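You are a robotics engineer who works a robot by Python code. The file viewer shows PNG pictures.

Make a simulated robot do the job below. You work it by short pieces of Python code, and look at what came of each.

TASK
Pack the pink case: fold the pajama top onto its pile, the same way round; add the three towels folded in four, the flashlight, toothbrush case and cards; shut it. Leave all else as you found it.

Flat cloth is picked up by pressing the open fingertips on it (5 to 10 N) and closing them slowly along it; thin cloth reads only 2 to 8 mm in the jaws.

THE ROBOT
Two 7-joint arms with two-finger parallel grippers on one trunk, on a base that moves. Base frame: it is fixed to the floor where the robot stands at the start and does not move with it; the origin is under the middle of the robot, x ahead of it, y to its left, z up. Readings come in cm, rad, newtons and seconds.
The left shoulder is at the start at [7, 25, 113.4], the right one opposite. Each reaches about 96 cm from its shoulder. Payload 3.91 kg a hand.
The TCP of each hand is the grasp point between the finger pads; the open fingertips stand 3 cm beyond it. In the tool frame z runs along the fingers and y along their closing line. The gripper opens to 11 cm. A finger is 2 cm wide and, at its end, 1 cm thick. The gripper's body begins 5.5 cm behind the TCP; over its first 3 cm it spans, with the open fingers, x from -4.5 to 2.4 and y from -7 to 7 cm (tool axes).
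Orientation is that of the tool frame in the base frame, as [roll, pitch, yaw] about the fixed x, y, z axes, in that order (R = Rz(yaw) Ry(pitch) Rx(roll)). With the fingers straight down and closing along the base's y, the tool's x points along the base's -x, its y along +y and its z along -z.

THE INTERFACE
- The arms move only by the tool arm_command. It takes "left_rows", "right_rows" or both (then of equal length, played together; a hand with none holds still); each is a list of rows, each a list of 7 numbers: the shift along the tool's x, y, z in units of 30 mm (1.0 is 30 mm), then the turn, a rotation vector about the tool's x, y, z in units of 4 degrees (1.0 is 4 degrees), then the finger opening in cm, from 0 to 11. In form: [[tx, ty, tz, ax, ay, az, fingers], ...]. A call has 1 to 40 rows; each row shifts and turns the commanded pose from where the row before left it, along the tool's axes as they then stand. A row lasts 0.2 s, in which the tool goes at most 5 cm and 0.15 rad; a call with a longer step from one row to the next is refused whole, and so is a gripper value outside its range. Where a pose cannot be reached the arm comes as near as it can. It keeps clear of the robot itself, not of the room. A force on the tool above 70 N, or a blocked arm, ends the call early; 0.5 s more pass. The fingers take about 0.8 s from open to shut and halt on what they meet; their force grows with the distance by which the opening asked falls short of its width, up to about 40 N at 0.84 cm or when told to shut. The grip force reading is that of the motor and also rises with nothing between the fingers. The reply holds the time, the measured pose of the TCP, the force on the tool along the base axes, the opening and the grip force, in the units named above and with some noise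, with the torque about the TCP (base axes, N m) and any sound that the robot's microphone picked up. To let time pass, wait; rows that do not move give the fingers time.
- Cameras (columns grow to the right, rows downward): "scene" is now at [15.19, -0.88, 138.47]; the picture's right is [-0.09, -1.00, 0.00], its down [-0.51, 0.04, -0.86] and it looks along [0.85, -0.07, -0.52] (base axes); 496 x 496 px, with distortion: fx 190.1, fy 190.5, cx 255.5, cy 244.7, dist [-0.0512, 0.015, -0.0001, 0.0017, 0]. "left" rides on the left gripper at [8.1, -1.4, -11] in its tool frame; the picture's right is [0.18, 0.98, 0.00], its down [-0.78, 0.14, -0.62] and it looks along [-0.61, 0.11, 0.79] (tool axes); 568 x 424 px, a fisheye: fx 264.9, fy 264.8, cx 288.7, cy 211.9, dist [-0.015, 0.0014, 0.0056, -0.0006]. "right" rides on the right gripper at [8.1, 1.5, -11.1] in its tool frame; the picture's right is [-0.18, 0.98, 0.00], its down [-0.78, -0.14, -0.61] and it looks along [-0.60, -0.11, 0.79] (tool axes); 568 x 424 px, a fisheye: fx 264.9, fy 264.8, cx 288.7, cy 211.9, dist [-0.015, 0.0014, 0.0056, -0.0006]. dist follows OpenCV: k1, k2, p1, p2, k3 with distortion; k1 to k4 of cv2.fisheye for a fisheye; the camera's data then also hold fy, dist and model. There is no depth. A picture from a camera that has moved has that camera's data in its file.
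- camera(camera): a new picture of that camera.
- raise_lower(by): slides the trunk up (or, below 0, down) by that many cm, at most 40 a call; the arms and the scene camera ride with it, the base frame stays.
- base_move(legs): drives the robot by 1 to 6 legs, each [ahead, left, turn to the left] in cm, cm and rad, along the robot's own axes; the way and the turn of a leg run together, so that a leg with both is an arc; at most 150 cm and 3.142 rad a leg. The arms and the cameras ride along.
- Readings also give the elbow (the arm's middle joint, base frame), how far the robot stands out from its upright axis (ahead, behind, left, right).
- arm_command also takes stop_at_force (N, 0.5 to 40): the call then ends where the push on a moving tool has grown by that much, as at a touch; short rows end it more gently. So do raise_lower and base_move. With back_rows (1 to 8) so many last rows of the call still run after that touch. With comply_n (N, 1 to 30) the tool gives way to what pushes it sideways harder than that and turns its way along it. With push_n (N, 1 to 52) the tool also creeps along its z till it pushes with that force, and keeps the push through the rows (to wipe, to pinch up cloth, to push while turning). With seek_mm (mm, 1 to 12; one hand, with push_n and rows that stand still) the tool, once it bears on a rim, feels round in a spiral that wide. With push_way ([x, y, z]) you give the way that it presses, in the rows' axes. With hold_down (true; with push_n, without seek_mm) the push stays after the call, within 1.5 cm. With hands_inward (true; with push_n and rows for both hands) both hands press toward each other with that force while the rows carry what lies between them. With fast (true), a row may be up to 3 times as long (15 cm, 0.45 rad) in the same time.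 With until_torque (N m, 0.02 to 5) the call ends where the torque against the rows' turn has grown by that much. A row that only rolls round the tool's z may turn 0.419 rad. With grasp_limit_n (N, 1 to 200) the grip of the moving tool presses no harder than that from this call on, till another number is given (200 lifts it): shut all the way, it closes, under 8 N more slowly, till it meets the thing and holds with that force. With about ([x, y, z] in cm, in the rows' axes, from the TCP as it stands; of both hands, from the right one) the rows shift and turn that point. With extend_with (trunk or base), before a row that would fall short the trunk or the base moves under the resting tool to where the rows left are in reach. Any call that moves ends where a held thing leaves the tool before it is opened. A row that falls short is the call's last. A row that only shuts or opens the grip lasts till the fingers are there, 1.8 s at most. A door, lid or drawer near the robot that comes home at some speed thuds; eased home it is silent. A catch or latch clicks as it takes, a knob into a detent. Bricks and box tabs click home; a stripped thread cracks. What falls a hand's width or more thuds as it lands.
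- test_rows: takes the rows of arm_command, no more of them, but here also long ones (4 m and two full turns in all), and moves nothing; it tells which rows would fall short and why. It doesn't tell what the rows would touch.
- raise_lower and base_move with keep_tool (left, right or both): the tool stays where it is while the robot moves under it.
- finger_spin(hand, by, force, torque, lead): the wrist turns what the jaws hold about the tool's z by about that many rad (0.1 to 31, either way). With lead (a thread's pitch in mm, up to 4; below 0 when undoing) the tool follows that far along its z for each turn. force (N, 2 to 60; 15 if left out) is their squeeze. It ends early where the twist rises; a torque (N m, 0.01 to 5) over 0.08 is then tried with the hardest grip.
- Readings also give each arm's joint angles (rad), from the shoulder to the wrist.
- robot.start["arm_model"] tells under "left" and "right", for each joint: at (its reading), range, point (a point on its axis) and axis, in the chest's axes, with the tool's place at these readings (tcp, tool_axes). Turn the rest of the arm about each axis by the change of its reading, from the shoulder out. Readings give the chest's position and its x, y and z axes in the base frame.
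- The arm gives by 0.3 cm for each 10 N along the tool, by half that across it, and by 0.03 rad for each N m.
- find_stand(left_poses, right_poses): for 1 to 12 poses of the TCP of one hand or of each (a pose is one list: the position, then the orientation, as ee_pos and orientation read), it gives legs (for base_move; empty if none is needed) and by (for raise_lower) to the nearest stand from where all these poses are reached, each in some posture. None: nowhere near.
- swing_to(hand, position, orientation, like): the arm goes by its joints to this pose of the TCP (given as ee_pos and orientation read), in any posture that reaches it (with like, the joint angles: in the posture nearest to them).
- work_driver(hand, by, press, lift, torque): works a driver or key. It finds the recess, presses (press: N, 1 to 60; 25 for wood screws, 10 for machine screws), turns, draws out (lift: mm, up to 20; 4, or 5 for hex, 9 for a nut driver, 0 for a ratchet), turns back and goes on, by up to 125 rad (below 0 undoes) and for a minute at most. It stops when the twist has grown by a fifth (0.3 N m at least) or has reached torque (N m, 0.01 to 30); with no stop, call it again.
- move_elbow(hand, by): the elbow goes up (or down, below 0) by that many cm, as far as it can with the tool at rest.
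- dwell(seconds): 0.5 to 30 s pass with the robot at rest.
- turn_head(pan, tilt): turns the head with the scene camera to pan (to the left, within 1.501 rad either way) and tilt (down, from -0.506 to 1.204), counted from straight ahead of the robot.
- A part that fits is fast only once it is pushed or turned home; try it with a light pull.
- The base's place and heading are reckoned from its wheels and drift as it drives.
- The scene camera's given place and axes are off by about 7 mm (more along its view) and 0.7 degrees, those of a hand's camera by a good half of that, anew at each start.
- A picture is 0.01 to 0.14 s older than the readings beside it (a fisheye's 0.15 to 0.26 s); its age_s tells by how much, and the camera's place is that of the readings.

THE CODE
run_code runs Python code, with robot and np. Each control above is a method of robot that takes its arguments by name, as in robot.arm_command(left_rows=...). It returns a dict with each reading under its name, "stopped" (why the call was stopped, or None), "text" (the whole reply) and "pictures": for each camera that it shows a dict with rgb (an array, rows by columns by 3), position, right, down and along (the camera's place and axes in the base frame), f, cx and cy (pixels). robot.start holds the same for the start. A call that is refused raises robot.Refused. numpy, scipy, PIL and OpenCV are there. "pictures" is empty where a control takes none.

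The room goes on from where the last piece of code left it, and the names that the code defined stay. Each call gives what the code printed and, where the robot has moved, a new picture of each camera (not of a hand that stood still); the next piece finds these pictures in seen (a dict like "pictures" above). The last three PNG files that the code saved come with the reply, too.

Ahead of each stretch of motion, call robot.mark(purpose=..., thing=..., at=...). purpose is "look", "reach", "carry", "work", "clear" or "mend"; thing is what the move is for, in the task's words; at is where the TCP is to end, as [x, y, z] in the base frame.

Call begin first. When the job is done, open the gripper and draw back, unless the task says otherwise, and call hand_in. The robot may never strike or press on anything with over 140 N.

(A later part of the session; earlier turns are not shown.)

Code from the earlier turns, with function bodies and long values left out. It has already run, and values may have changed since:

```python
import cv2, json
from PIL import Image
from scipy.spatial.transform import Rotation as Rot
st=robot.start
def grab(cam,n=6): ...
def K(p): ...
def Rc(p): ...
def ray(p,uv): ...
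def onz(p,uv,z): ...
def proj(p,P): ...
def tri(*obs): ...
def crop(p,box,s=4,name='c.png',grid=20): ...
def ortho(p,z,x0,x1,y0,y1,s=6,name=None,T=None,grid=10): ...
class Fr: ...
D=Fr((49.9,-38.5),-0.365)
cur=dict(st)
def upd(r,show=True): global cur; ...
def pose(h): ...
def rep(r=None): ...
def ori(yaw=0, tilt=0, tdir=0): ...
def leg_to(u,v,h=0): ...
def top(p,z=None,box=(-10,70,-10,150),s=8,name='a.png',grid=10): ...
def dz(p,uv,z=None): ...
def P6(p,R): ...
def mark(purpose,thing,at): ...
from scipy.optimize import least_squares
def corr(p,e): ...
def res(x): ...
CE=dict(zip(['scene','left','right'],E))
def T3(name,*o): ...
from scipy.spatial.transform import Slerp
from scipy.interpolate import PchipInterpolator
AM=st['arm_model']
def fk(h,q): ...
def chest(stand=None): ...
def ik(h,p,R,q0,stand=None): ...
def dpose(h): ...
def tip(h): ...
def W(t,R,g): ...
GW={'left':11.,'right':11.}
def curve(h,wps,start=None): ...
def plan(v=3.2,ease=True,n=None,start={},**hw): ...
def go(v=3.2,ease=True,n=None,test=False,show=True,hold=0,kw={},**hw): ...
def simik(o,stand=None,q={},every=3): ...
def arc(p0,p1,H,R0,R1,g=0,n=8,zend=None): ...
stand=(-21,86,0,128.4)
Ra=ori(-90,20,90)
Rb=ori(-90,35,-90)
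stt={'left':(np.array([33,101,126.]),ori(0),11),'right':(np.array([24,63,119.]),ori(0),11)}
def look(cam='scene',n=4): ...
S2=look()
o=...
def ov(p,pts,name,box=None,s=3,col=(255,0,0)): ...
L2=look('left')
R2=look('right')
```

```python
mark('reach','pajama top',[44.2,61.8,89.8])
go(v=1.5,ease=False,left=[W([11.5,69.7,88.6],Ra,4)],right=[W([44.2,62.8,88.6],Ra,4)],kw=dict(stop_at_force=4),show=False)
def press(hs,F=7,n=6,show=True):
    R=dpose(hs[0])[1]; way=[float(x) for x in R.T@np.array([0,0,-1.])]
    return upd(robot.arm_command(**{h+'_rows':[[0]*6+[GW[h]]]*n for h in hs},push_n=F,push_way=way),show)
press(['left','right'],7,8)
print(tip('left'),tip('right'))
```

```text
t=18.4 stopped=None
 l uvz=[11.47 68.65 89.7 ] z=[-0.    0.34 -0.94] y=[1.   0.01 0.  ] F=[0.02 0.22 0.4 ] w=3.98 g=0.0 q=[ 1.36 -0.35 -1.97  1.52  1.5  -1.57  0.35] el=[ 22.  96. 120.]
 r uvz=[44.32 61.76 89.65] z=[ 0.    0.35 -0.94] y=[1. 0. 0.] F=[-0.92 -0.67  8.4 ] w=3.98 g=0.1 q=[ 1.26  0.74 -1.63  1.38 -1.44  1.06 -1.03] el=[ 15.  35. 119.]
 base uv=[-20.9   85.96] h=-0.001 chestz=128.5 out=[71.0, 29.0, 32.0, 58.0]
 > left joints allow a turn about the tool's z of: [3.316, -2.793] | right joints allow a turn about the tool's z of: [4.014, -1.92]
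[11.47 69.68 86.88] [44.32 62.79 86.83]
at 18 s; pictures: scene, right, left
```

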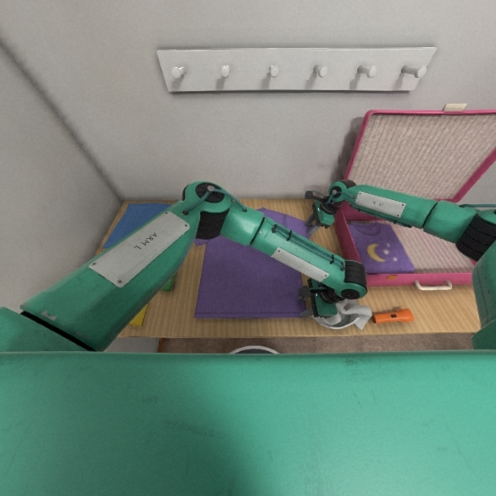

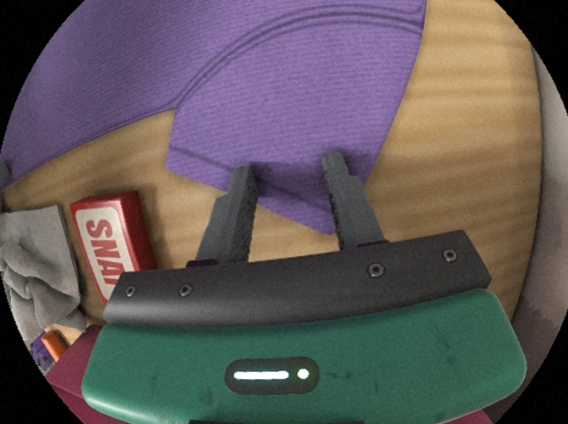

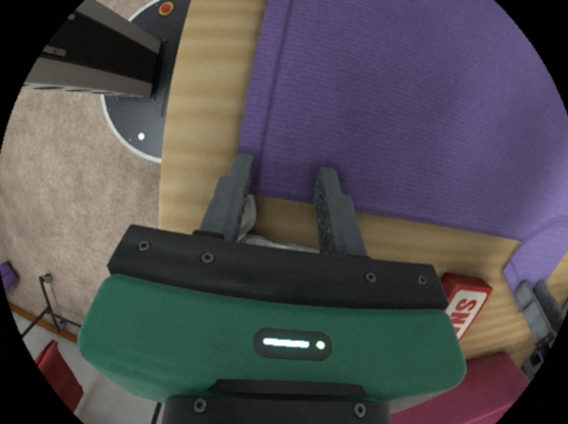

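```python
press(['left'],7,5)
print(tip('left'),tip('right'))
def close(hs,n=8,to=0.,hold=3,show=True,**kw):
    r=upd(robot.arm_command(**{h+'_rows':[[0]*6+[float(g)] for g in np.linspace(GW[h],to,n+1)[1:]]+[[0]*6+[to]]*hold for h in hs},**kw),show)
    for h in hs: GW[h]=to
    return r
if 4<cur['left_wrist_force'][2]<12 and 4<cur['right_wrist_force'][2]<12:
    close(['left','right'])
```

```text
t=19.6 stopped=None
 l uvz=[11.51 68.63 89.58] z=[-0.    0.34 -0.94] y=[ 1.    0.01 -0.  ] F=[0.59 0.98 7.8 ] w=3.98 g=0.0 q=[ 1.36 -0.35 -1.97  1.51  1.5  -1.57  0.35] el=[ 22.  95. 120.]
 r uvz=[44.31 61.77 89.65] z=[ 0.    0.34 -0.94] y=[1. 0. 0.] F=[-0.71 -1.23  8.2 ] w=3.98 g=0.0 q=[ 1.26  0.74 -1.63  1.38 -1.44  1.06 -1.03] el=[ 15.  35. 119.]
 base uv=[-20.9   85.96] h=-0.001 chestz=128.5 out=[71.0, 29.0, 32.0, 58.0]
 > left joints allow a turn about the tool's z of: [3.316, -2.618]
[11.5  69.66 86.76] [44.31 62.8  86.83]
t=23.6 stopped=None
 l uvz=[11.54 68.56 89.59] z=[-0.    0.35 -0.94] y=[ 1.  0. -0.] F=[0.92 0.67 7.7 ] w=0.35 g=40.2 q=[ 1.36 -0.35 -1.97  1.51  1.5  -1.57  0.35] el=[ 22.  96. 120.]
 r uvz=[44.29 61.81 89.65] z=[ 0.    0.34 -0.94] y=[1. 0. 0.] F=[-1.29 -0.82  6.7 ] w=0.30 g=39.8 q=[ 1.27  0.74 -1.63  1.38 -1.44  1.06 -1.02] el=[ 15.  35. 119.]
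 base uv=[-20.9   85.96] h=-0.001 chestz=128.5 out=[71.0, 29.0, 32.0, 58.0]
 > left joints allow a turn about the tool's z of: [3.316, -2.618] | right joints allow a turn about the tool's z of: [4.014, -1.92]
at 24 s; pictures: scene, right, left
```

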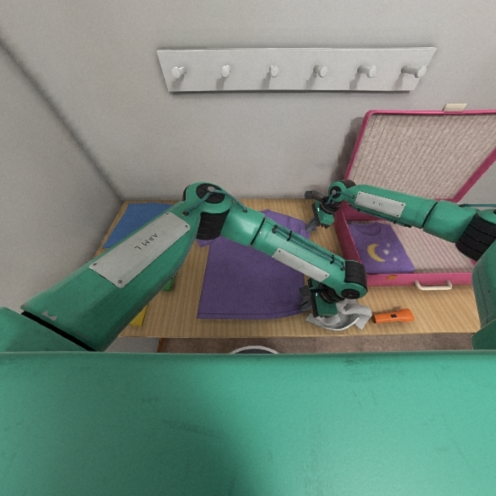

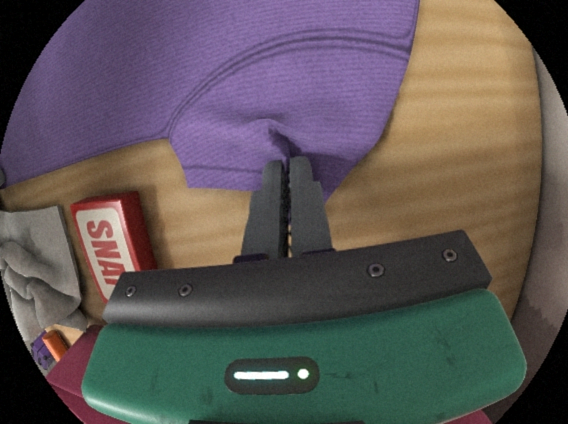

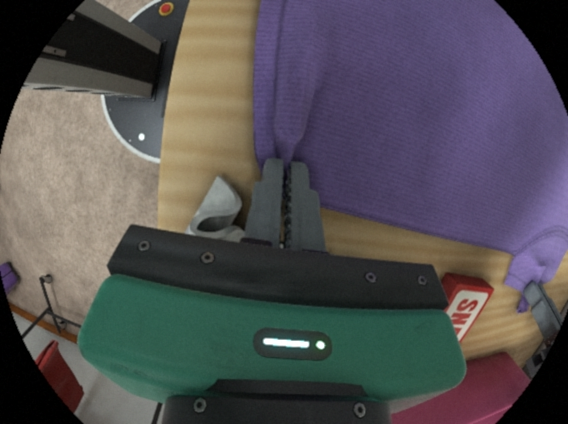

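```python
ZT=86.6
S3=look(); _=top(S3,box=(0,65,50,120),s=12,name='a.png')
mark('work','pajama top',[44,91,91.5])
Rb=ori(-90,35,-90)
aL=arc(tip('left'),[11.3,81.3,89.3],3.6,Ra,Rb); aR=arc(tip('right'),[44.3,88.3,89.6],9.5,Ra,Rb)
o=go(test=True,v=2.2,left=aL,right=aR)
go(v=2.2,left=aL,right=aR)
S3=look(); _=top(S3,box=(0,65,50,120),s=12,name='b.png')
```

```text
19 rows; every row is in reach
t=28.7 stopped=None
 l uvz=[11.27 83.12 91.45] z=[ 0.   -0.58 -0.82] y=[ 1. -0.  0.] F=[1.1  0.21 0.1 ] w=0.32 g=40.4 q=[ 1.21  0.52 -1.93  2.25  0.75 -0.79  0.38] el=[ 19. 129. 115.]
 r uvz=[44.25 89.98 91.76] z=[ 0.   -0.57 -0.82] y=[1.   0.01 0.  ] F=[-0.84 -0.32 -0.4 ] w=0.30 g=40.7 q=[ 1.39 -0.26 -1.98  0.73 -1.74  1.72 -0.54] el=[ 23.  73. 121.]
 base uv=[-20.9   85.96] h=-0.001 chestz=128.5 out=[71.0, 29.0, 51.0, 32.0]
 > left joints allow a turn about the tool's z of: [4.712, -4.014] | right joints allow a turn about the tool's z of: [3.491, -2.443]
at 29 s; pictures: scene, right, left, a.png, b.png
```

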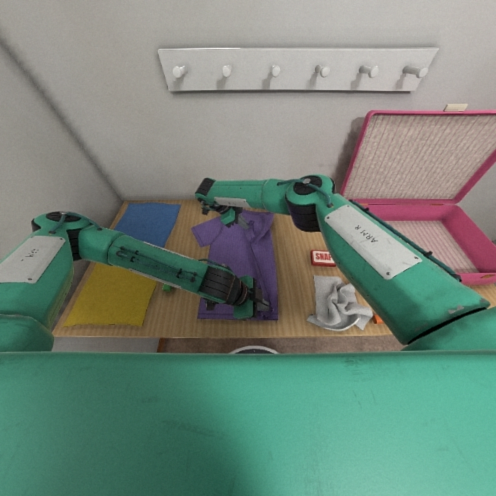

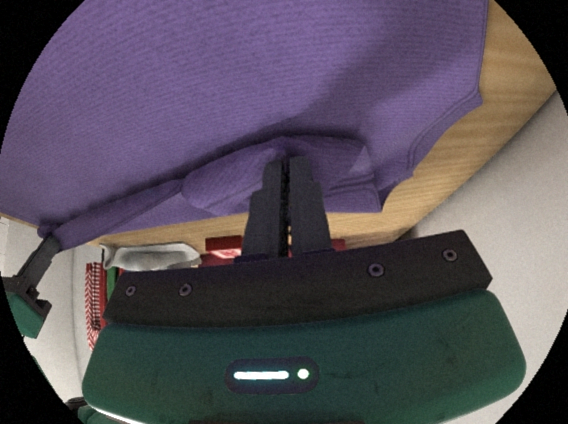

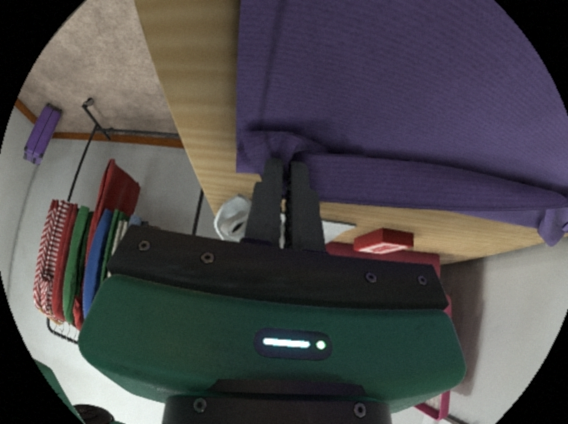

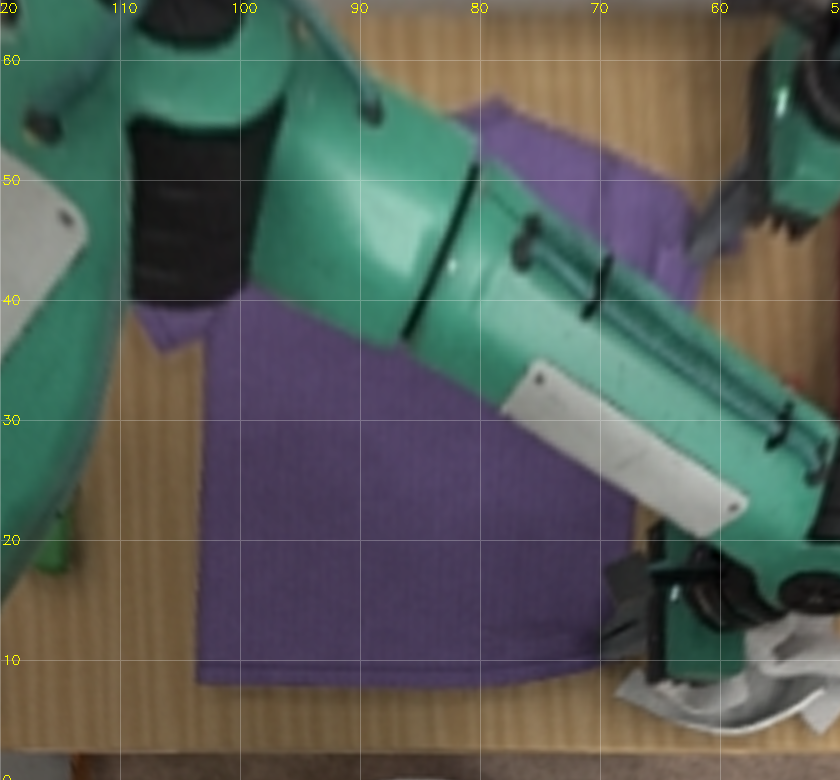

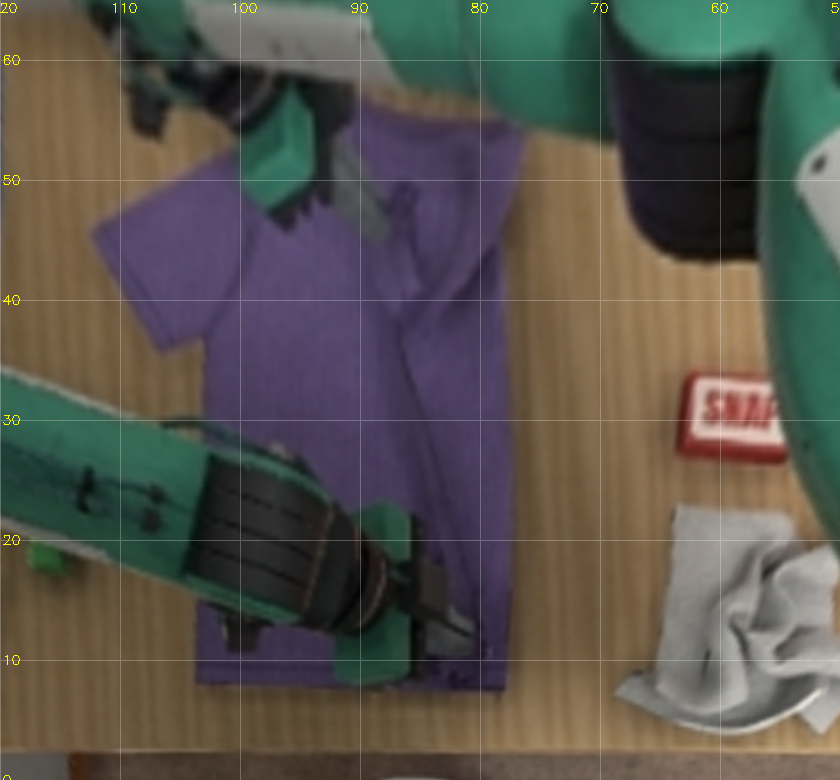

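```python
L3=look('left');R3=look('right')
def bright(p,g=0.6):
    q=dict(p); q['rgb']=(255*(p['rgb']/255.)**g).astype(np.uint8); return q
crop(bright(L3),(180,60,568,280),3.3,'a.png')
crop(bright(R3),(20,60,500,290),2.7,'b.png')
crop(bright(S3),(180,195,300,330),8,'c.png',10)
```

```text
at 29 s; pictures: a.png, b.png, c.png
```

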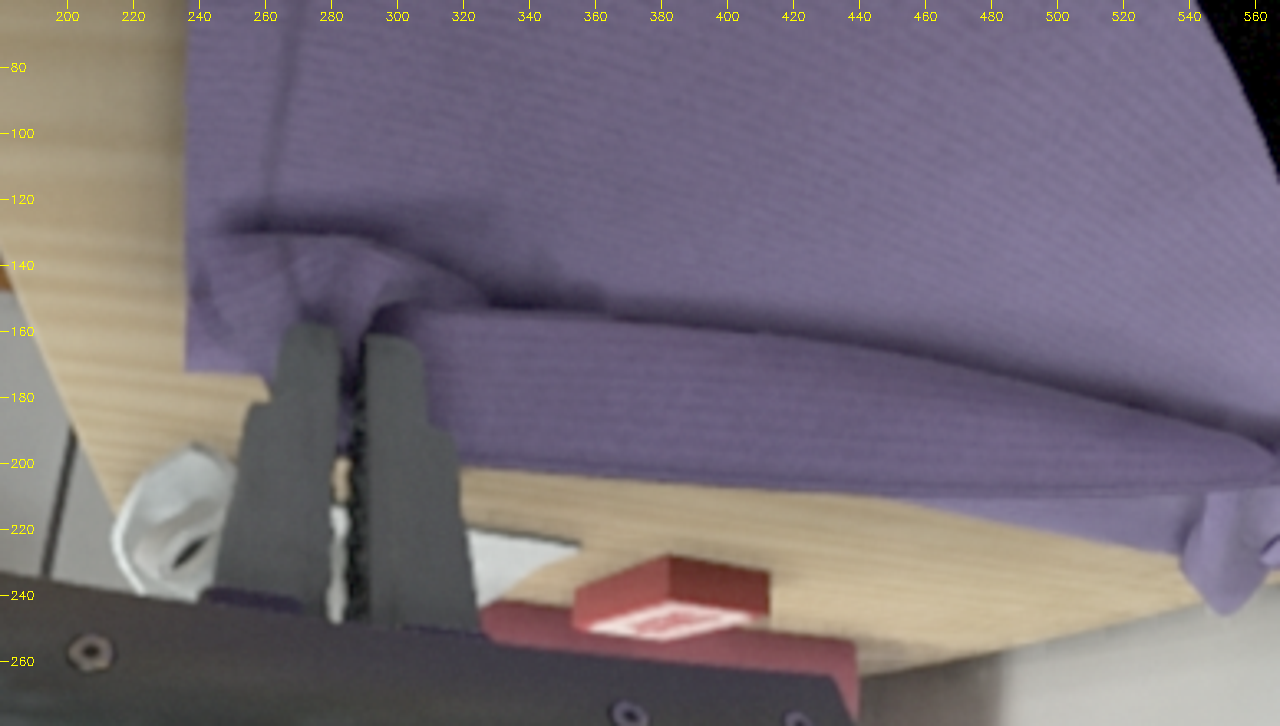

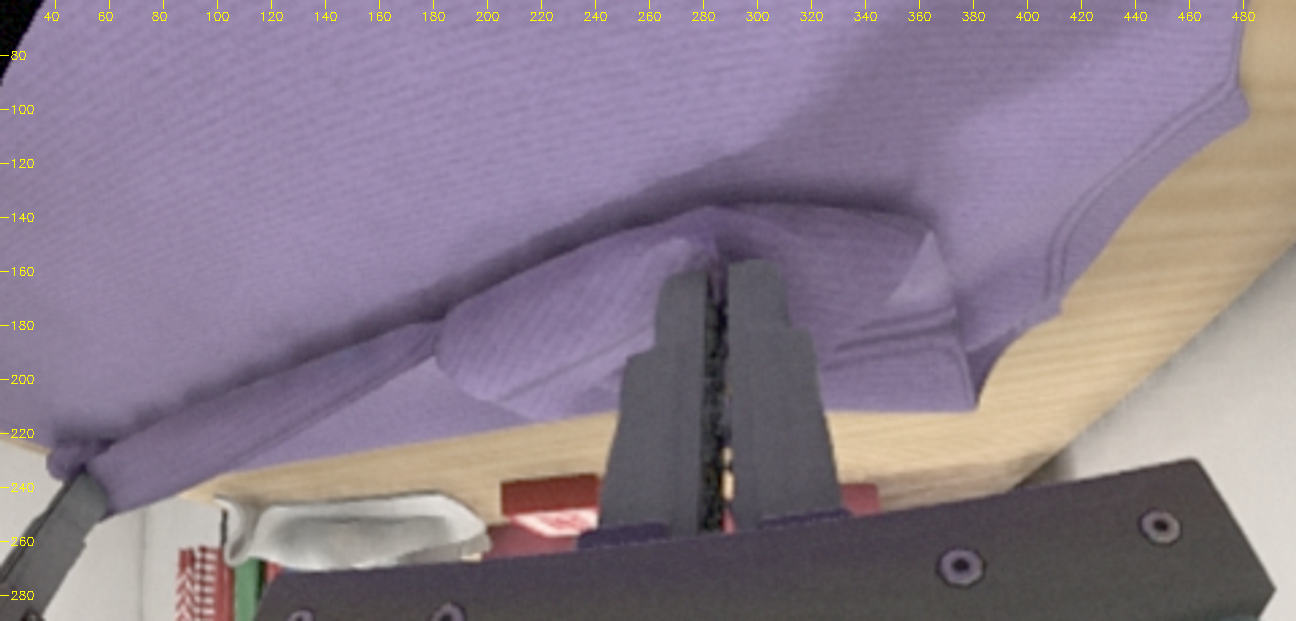

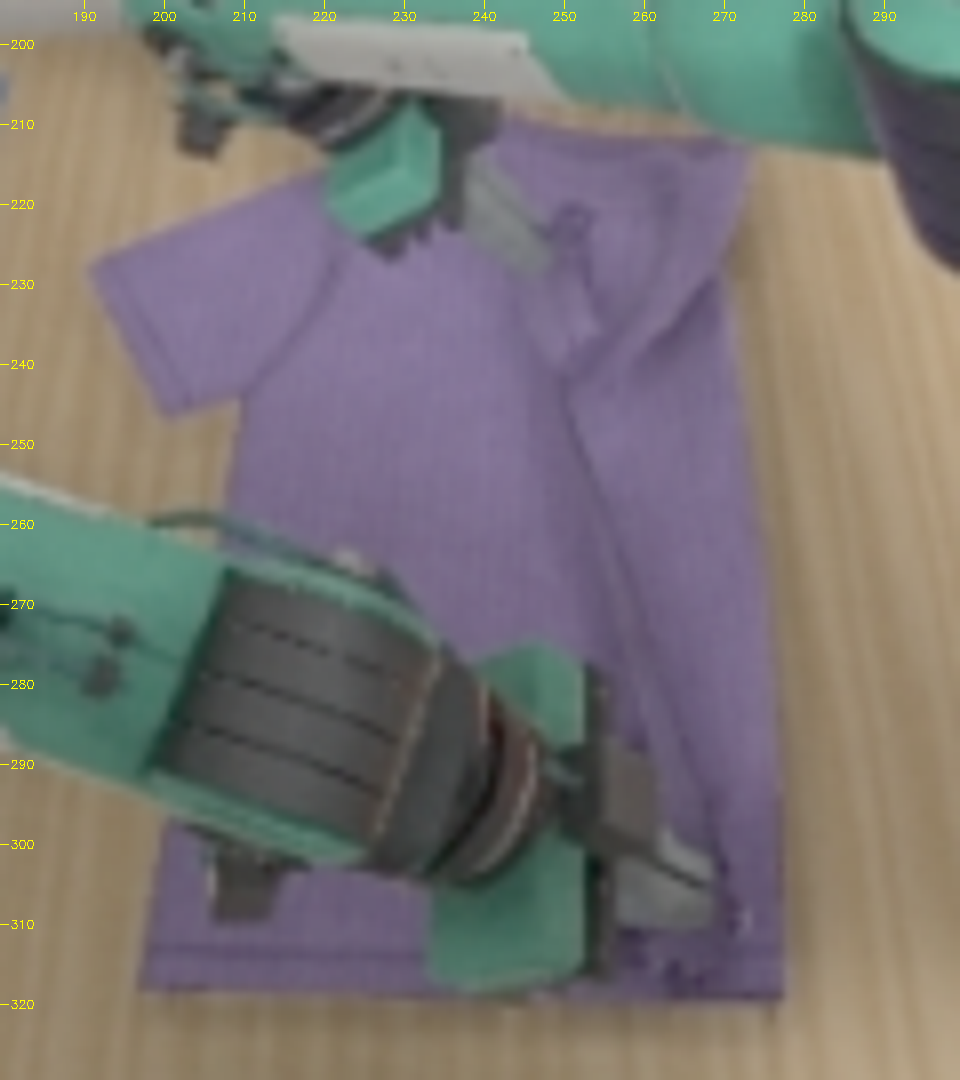

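```python
Rb2=ori(-90,49,-90)
wl=[W([11.3,82.3,89.2],Rb2,0)]; wr=[W([44.3,88.6,89.4],ori(-90,47,-90),0)]
o=go(test=True,v=2,left=wl,right=wr)
_=simik(o)
```

```text
6 rows; every row is in reach
l 0 [11. 83. 91.] [ 1.21  0.52 -1.93  2.24  0.76 -0.78  0.37] e=0.0 el [ 19. 129. 115.]
l 3 [11. 84. 91.] [ 1.17  0.6  -1.93  2.24  0.7  -0.64  0.34] e=0.0 el [ 17. 132. 114.]
l 6 [11. 85. 91.] [ 1.12  0.67 -1.93  2.23  0.65 -0.49  0.3 ] e=0.0 el [ 15. 134. 114.]
r 0 [44. 90. 92.] [ 1.38 -0.27 -1.98  0.7  -1.75  1.71 -0.56] e=0.0 el [ 23.  73. 121.]
r 3 [44. 90. 92.] [ 1.34 -0.36 -2.04  0.54 -1.77  1.77 -0.62] e=0.0 el [ 22.  77. 119.]
r 6 [44. 91. 91.] [ 1.18 -0.39 -1.57  0.44 -2.4   1.93 -0.73] e=0.6 el [ 19.  78. 115.]
gap [24, 23, 23, 23, 21, 21, 21]
at 29 s; pictures: scene
```

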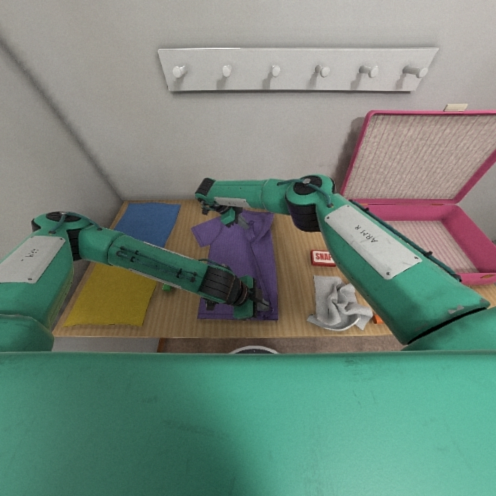

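```python
Rr=ori(-90,44,-90)
go(v=2,left=[W([11.3,82.3,89.2],Rb2,0)],right=[W([44.3,88.5,89.4],Rr,0)],show=False)
mark('clear','pajama top',[44,92,93])
close(['left','right'],n=3,to=3.5,hold=1)
S3=look(); L3=look('left');R3=look('right')
crop(bright(L3),(180,60,568,280),3.3,'a.png')
crop(bright(R3),(20,60,500,290),2.7,'b.png')
crop(bright(S3),(180,195,300,330),8,'c.png',10)
```

```text
t=32.9 stopped=None
 l uvz=[11.35 84.55 91.21] z=[-0.   -0.76 -0.65] y=[ 1. -0. -0.] F=[ 0.01 -0.32 -0.1 ] w=3.54 g=0.0 q=[ 1.13  0.67 -1.93  2.24  0.64 -0.5   0.32] el=[ 15. 134. 114.]
 r uvz=[44.19 90.62 91.61] z=[-0.   -0.7  -0.72] y=[ 1. -0.  0.] F=[ 0.19  0.07 -0.4 ] w=3.50 g=0.2 q=[ 1.32 -0.39 -2.    0.49 -1.85  1.83 -0.64] el=[ 21.  78. 118.]
 base uv=[-20.9   85.96] h=-0.001 chestz=128.3 out=[71.0, 29.0, 56.0, 33.0]
 > left joints allow a turn about the tool's z of: [4.887, -4.014] | right joints allow a turn about the tool's z of: [3.665, -2.269]
at 33 s; pictures: scene, right, left, a.png, b.png, c.png
```

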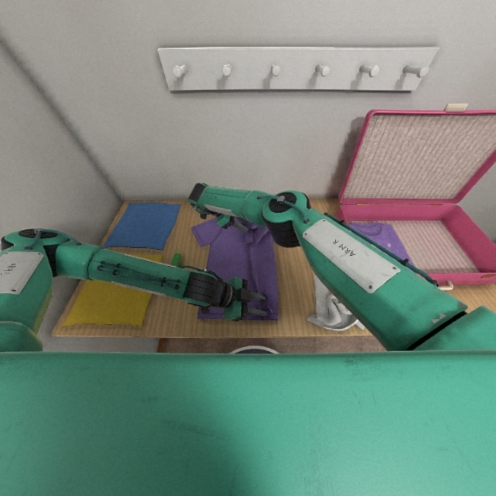

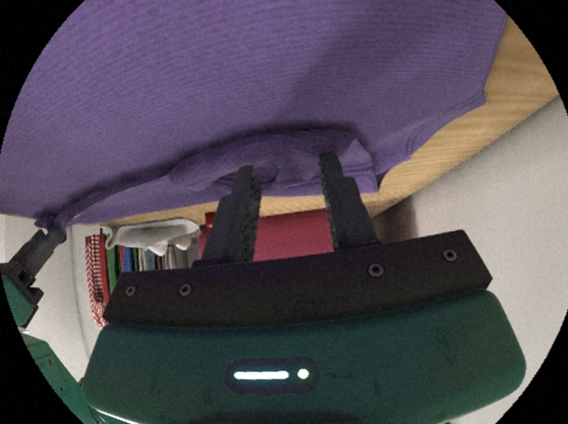

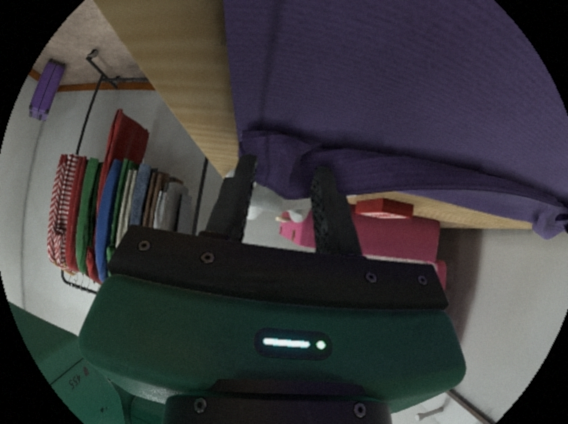

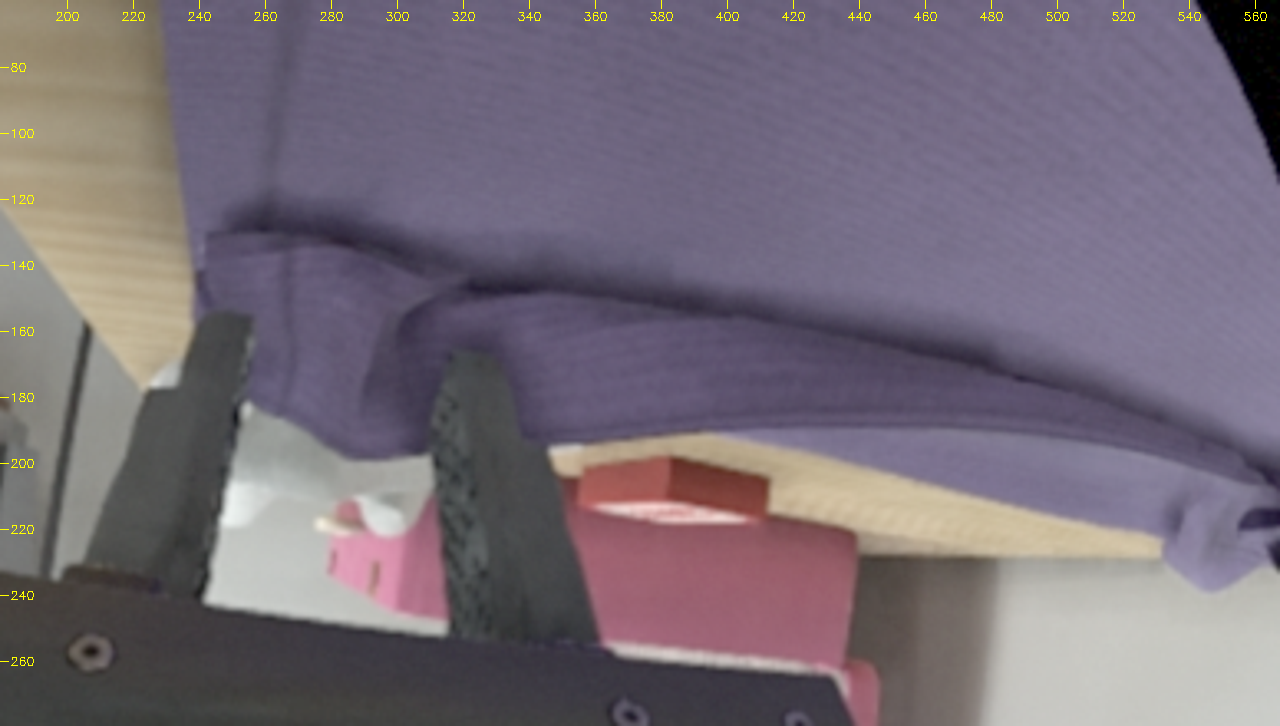

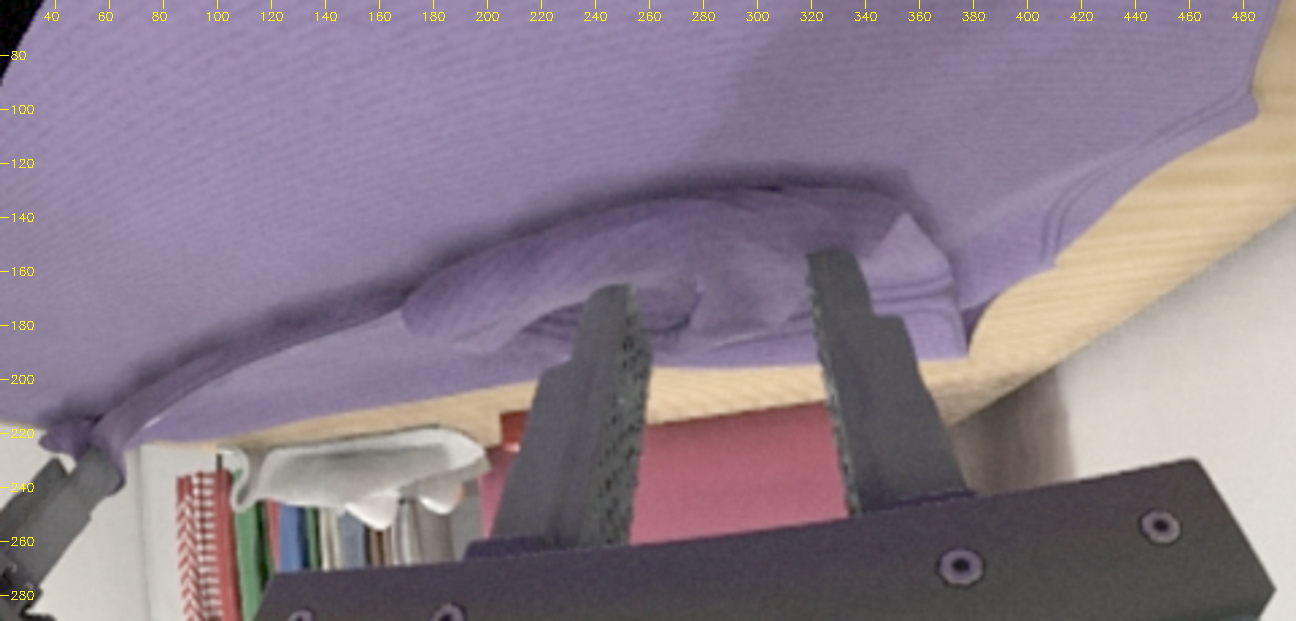

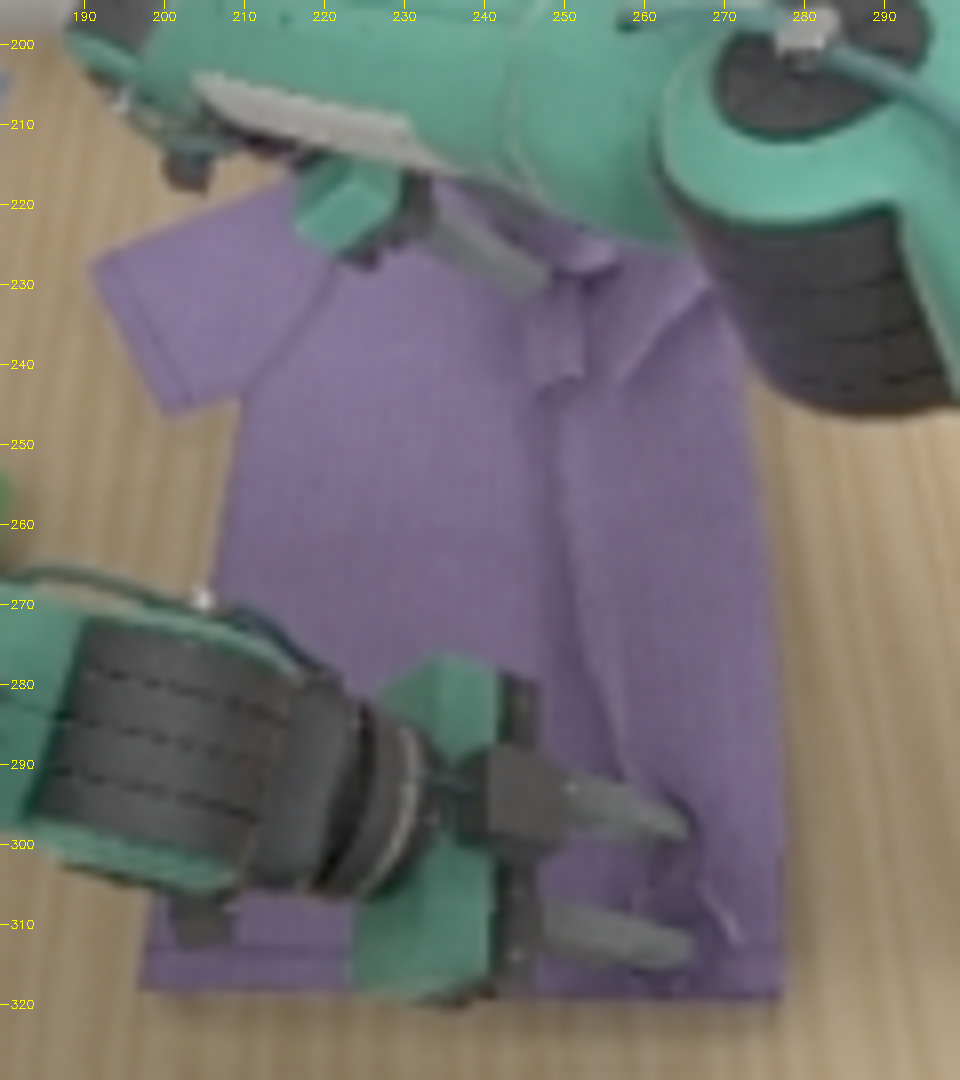

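```python
wl=[W([11.5,87.5,90.5],ori(-90,45,-90),4),W([13,99,97],ori(-90,30,-90),4),W([22,113,101],ori(-90,20,-90),4)]
wr=[W([43.5,92,91.5],ori(-90,36,-90),4),W([39,91,99],ori(-90,18,-90),4),W([24,84,103],ori(-90,5,-90),4)]
o=go(test=True,left=wl,right=wr); _=simik(o,every=5)
go(left=wl,right=wr)
S3=look(); L3=look('left');R3=look('right')
_=top(bright(S3),box=(0,65,60,120),s=13,name='a.png',grid=5)
_=top(bright(R3),box=(0,65,60,120),s=13,name='b.png',grid=5)
```

```text
14 rows; every row is in reach
l 0 [11. 85. 91.] [ 1.14  0.67 -1.94  2.23  0.65 -0.49  0.31] e=0.0 el [ 15. 134. 114.]
l 5 [12. 95. 96.] [ 1.5   0.89 -2.14  2.41  0.99 -0.56  0.1 ] e=0.0 el [ 12. 141. 125.]
l 10 [ 16. 107. 102.] [ 1.85  1.18 -2.21  2.4   1.55 -0.83 -0.45] e=0.0 el [  2. 147. 132.]
l 14 [ 22. 114. 104.] [ 1.92  1.24 -2.18  2.22  1.73 -1.01 -0.71] e=0.0 el [  0. 148. 132.]
r 0 [44. 91. 92.] [ 1.27 -0.39 -1.85  0.45 -2.03  1.85 -0.68] e=0.0 el [ 20.  78. 117.]
r 5 [42. 93. 98.] [ 1.32 -0.16 -1.53  0.96 -2.03  1.91 -0.48] e=0.0 el [ 24.  69. 119.]
r 10 [ 33.  89. 105.] [ 1.27  0.13 -1.34  1.57 -1.91  1.95 -0.21] e=0.0 el [ 24.  58. 117.]
r 14 [ 24.  84. 106.] [ 1.19  0.32 -1.27  1.98 -1.85  1.96 -0.01] e=0.0 el [ 22.  50. 115.]
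gap [22, 22, 23, 25, 27, 28, 28, 27, 26, 25, 24, 25, 26, 28, 29]
t=35.2 stopped=stopped in row 10 (left hand): the arm was blocked (forearm on something outside); the commanded pose is now the measured one
 l uvz=[ 13.16 101.59 100.11] z=[ 0.01 -0.49 -0.87] y=[ 1.   -0.    0.01] F=[-0.08 -0.35  0.  ] w=3.84 g=0.0 q=[ 1.7   1.06 -2.18  2.47  1.28 -0.71 -0.15] el=[  7. 145. 130.]
 r uvz=[ 38.04  91.53 102.48] z=[-0.   -0.28 -0.96] y=[ 1. -0. -0.] F=[ 0.07 -0.19 -0.1 ] w=3.98 g=0.0 q=[ 1.51  0.02 -1.7   1.31 -1.67  1.71 -0.27] el=[ 26.  62. 126.]
 base uv=[-20.92  85.96] h=-0.001 chestz=128.7 out=[65.0, 29.0, 67.0, 31.0]
 > left joints allow a turn about the tool's z of: [2.967, -3.142] | right joints allow a turn about the tool's z of: [3.316, -2.618] | the left forearm leant on something, up to 42 N | stops so far: 1 | stopped in row 10 (left hand): the arm was blocked (forearm on something outside); the commanded pose is now the measured one
at 35 s; pictures: scene, right, left, a.png, b.png
```

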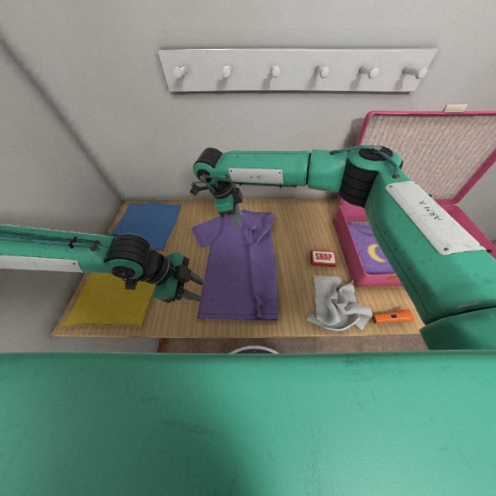

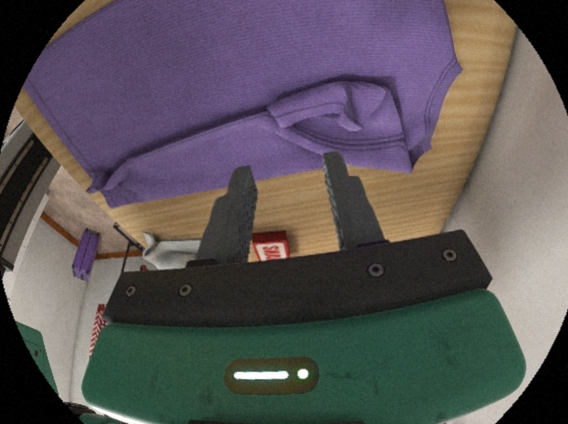

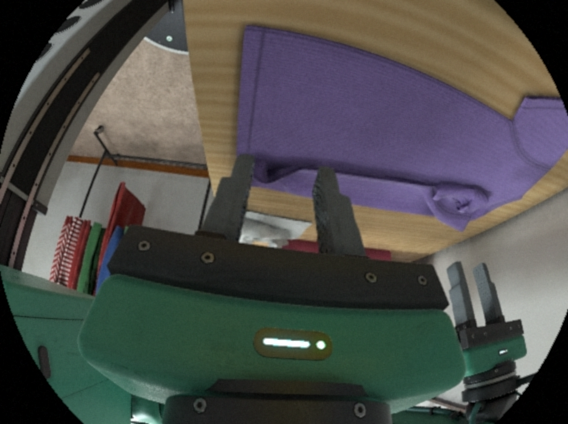

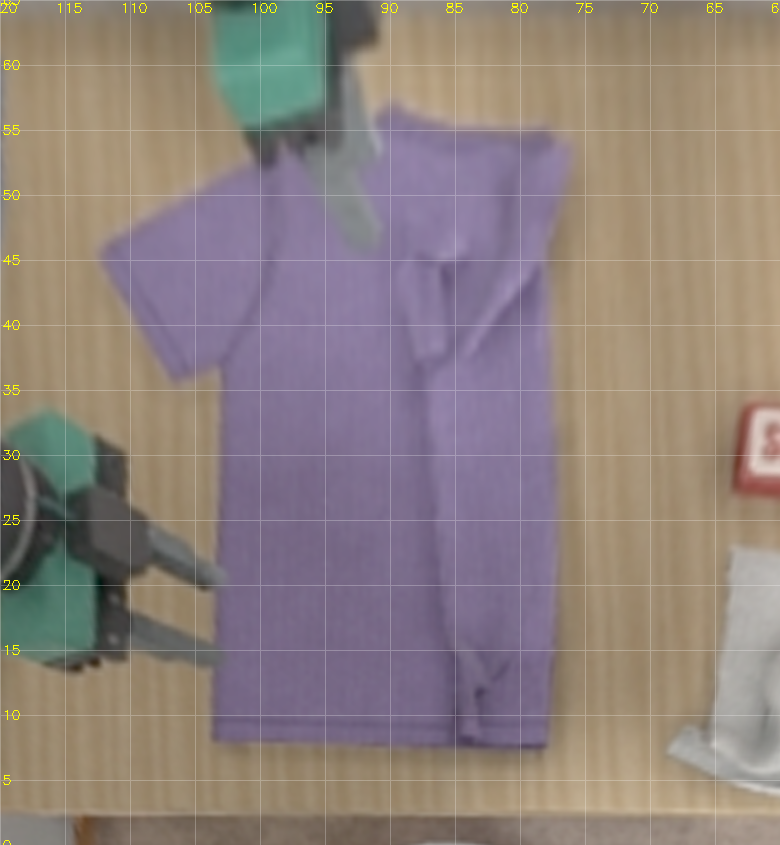

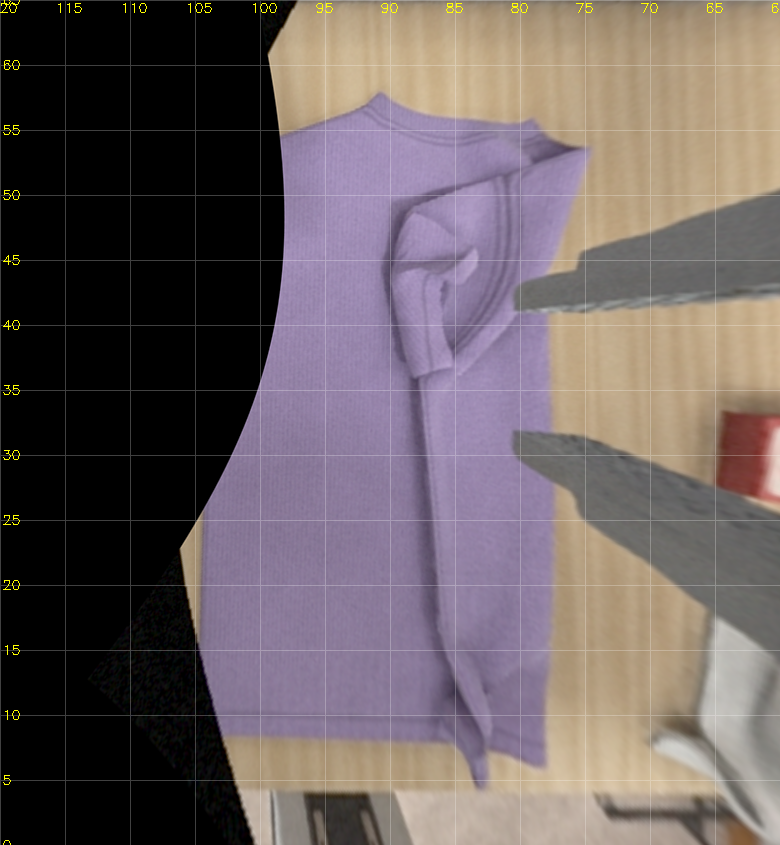

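```python
crop(bright(R3),(60,60,480,230),3.2,'a.png')
crop(bright(L3),(220,20,568,250),3.6,'b.png')
WALLV=151.;WALLU=64.
LID=True
def clear(h,pts,p,R):
    # returns dict of clearances (cm) of arm links / hand to room
    arm=np.vstack([np.linspace(pts[1],pts[3],6),np.linspace(pts[3],pts[5],8)])
    hp=[[x,y,z] for x in(-4.5,2.6) for y in(-7.5,7.5) for z in(-5.5,-11)]+[[x,y*(1 if h=='right' else -1),z] for x in(6,10.8) for y in(-1,4) for z in(-8.5,-13)]
    hand=np.array(hp)@R.T+p
    d={}
    d['lwall']=min(WALLV-arm[:,1].max()-7.5,WALLV-hand[:,1].max())
    d['bwall']=min(WALLU-arm[:,0].max()-6,WALLU-hand[:,0].max())
    d['desk']=min(arm[:,2].min()-7-ZT,hand[:,2].min()-ZT)
    c=[99]
    for X,r in((arm,6.5),(hand,0)):
        m=(X[:,1]<50+r)&(X[:,1]>-1-r)&(X[:,0]>18-r)&(X[:,0]<52+r)
        if m.any(): c.append((X[m,2]-r-96).min())
    d['rim']=min(c); c=[99]
    if LID:
        for X,r in((arm,6),(hand,0)):
            m=(X[:,1]<50+r)&(X[:,2]<131+r)
            if m.any(): c.append((49+(X[m,2]-96)*.26-X[m,0]-r).min())
    d['lid']=min(c)
    return d
def check(o,stand=None,q={},verbose=True):
    out={};worst={}
    for h in o:
        qq=np.array(q.get(h,cur[h+'_joint angles'])); L=[]; w={}; em=0
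        for i,(p,R) in enumerate(zip(o[h]['P'],o[h]['R'])):
            qq,e,pts=ik(h,p,R,qq,stand); L.append((qq,e,pts,p)); em=max(em,e)
            for k,x in clear(h,pts,p,R).items():
                if x<w.get(k,(1e9,))[0]: w[k]=(round(float(x),1),i)
        out[h]=L; worst[h]=w
        if verbose: print(h,{k:x for k,x in w.items() if x[0]<8},'ikerr %.1f'%em,'end q',qq,'el',pts[3].round(0))
    gap=99
    if len(o)==1:
        h2='left' if 'right' in o else 'right'; q2=np.array(q.get(h2,cur[h2+'_joint angles'])); c,C=chest(stand); a,_,pts=fk(h2,q2)
        out[h2]=[(q2,0,pts@C.T+c,C@a+c)]*len(L)
    def cl(x): return np.vstack([np.linspace(x[2][1],x[2][3],8),np.linspace(x[2][3],x[2][5],10),np.linspace(x[2][5],x[3],6)])
    g=[np.linalg.norm(cl(a)[:,None]-cl(b)[None],axis=2).min() for a,b in zip(out['left'],out['right'])]
    if verbose: print('arm gap %.1f at %d'%(min(g),np.argmin(g)))
    return min(x[0] for w in worst.values() for x in w.values()),min(g),out
def sgo(lim=1.0,**a):
    hw={h:a[h] for h in('left','right') if h in a}
    o=plan(a.get('v',3.2),a.get('ease',True),a.get('n'),**hw); m,g,_=check(o)
    t=robot.test_rows(**{h+'_rows':o[h]['rows'][:40] for h in o})['text']
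    if m<lim or 'every row is in reach' not in t: print('NOT RUN:',t); raise RuntimeError('plan refused')
    return go(**a)
Ra2=ori(-90,20,-90)
wl=[W([24,102,101],ori(-90,10,-90),4),W([38,107,99],ori(-90,12,-90),4),W([43.6,108.3,90],Ra2,4)]
wr=[W([24,84,101],ori(-90,0,-90),4),W([12,88,97],ori(-90,10,-90),4),W([11.3,102.2,90],Ra2,4)]
o=go(test=True,left=wl,right=wr); _=check(o); _=simik(o,every=4)
```

```text
17 rows; every row is in reach
left {'lwall': (-1.4, 0)} ikerr 0.0 end q [ 1.53  0.72 -1.99  1.43  1.93 -0.92 -1.03] el [ 17. 136. 126.]
right {} ikerr 0.0 end q [ 1.29 -0.31 -1.83  1.55 -1.73  1.72  0.34] el [ 22.  75. 118.]
arm gap 18.4 at 5
l 0 [ 13. 102. 100.] [ 1.7   1.05 -2.18  2.46  1.29 -0.71 -0.16] e=0.0 el [  7. 145. 130.]
l 4 [ 19. 102. 103.] [ 1.84  0.9  -2.12  2.33  1.52 -0.91 -0.2 ] e=0.0 el [ 11. 141. 134.]
l 8 [ 30. 105. 104.] [ 1.84  0.81 -2.09  2.01  1.7  -1.03 -0.47] e=0.0 el [ 14. 139. 135.]
l 12 [ 40. 108. 101.] [ 1.72  0.77 -2.04  1.67  1.84 -1.03 -0.79] e=0.0 el [ 16. 138. 132.]
l 16 [ 44. 109.  94.] [ 1.55  0.73 -1.99  1.45  1.92 -0.93 -1.02] e=0.0 el [ 17. 136. 127.]
l 17 [ 44. 109.  93.] [ 1.53  0.72 -1.99  1.43  1.93 -0.92 -1.03] e=0.0 el [ 17. 136. 126.]
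r 0 [ 38.  92. 102.] [ 1.51  0.02 -1.7   1.29 -1.67  1.7  -0.28] e=0.0 el [ 26.  62. 126.]
r 4 [ 29.  86. 104.] [ 1.49  0.3  -1.63  1.78 -1.67  1.62 -0.08] e=0.0 el [ 24.  51. 126.]
r 8 [ 18.  85. 103.] [ 1.45  0.33 -1.65  2.11 -1.72  1.6   0.22] e=0.0 el [ 24.  50. 124.]
r 12 [12. 91. 99.] [ 1.38  0.07 -1.75  2.03 -1.74  1.68  0.42] e=0.0 el [ 25.  60. 121.]
r 16 [ 11. 102.  93.] [ 1.3  -0.27 -1.83  1.61 -1.73  1.72  0.36] e=0.0 el [ 22.  73. 118.]
r 17 [ 11. 103.  93.] [ 1.29 -0.31 -1.83  1.55 -1.73  1.72  0.34] e=0.0 el [ 22.  75. 118.]
gap [26, 25, 23, 21, 19, 18, 18, 19, 22, 26, 30, 32, 31, 30, 28, 26, 24, 24]
at 35 s; pictures: scene, a.png, b.png
```

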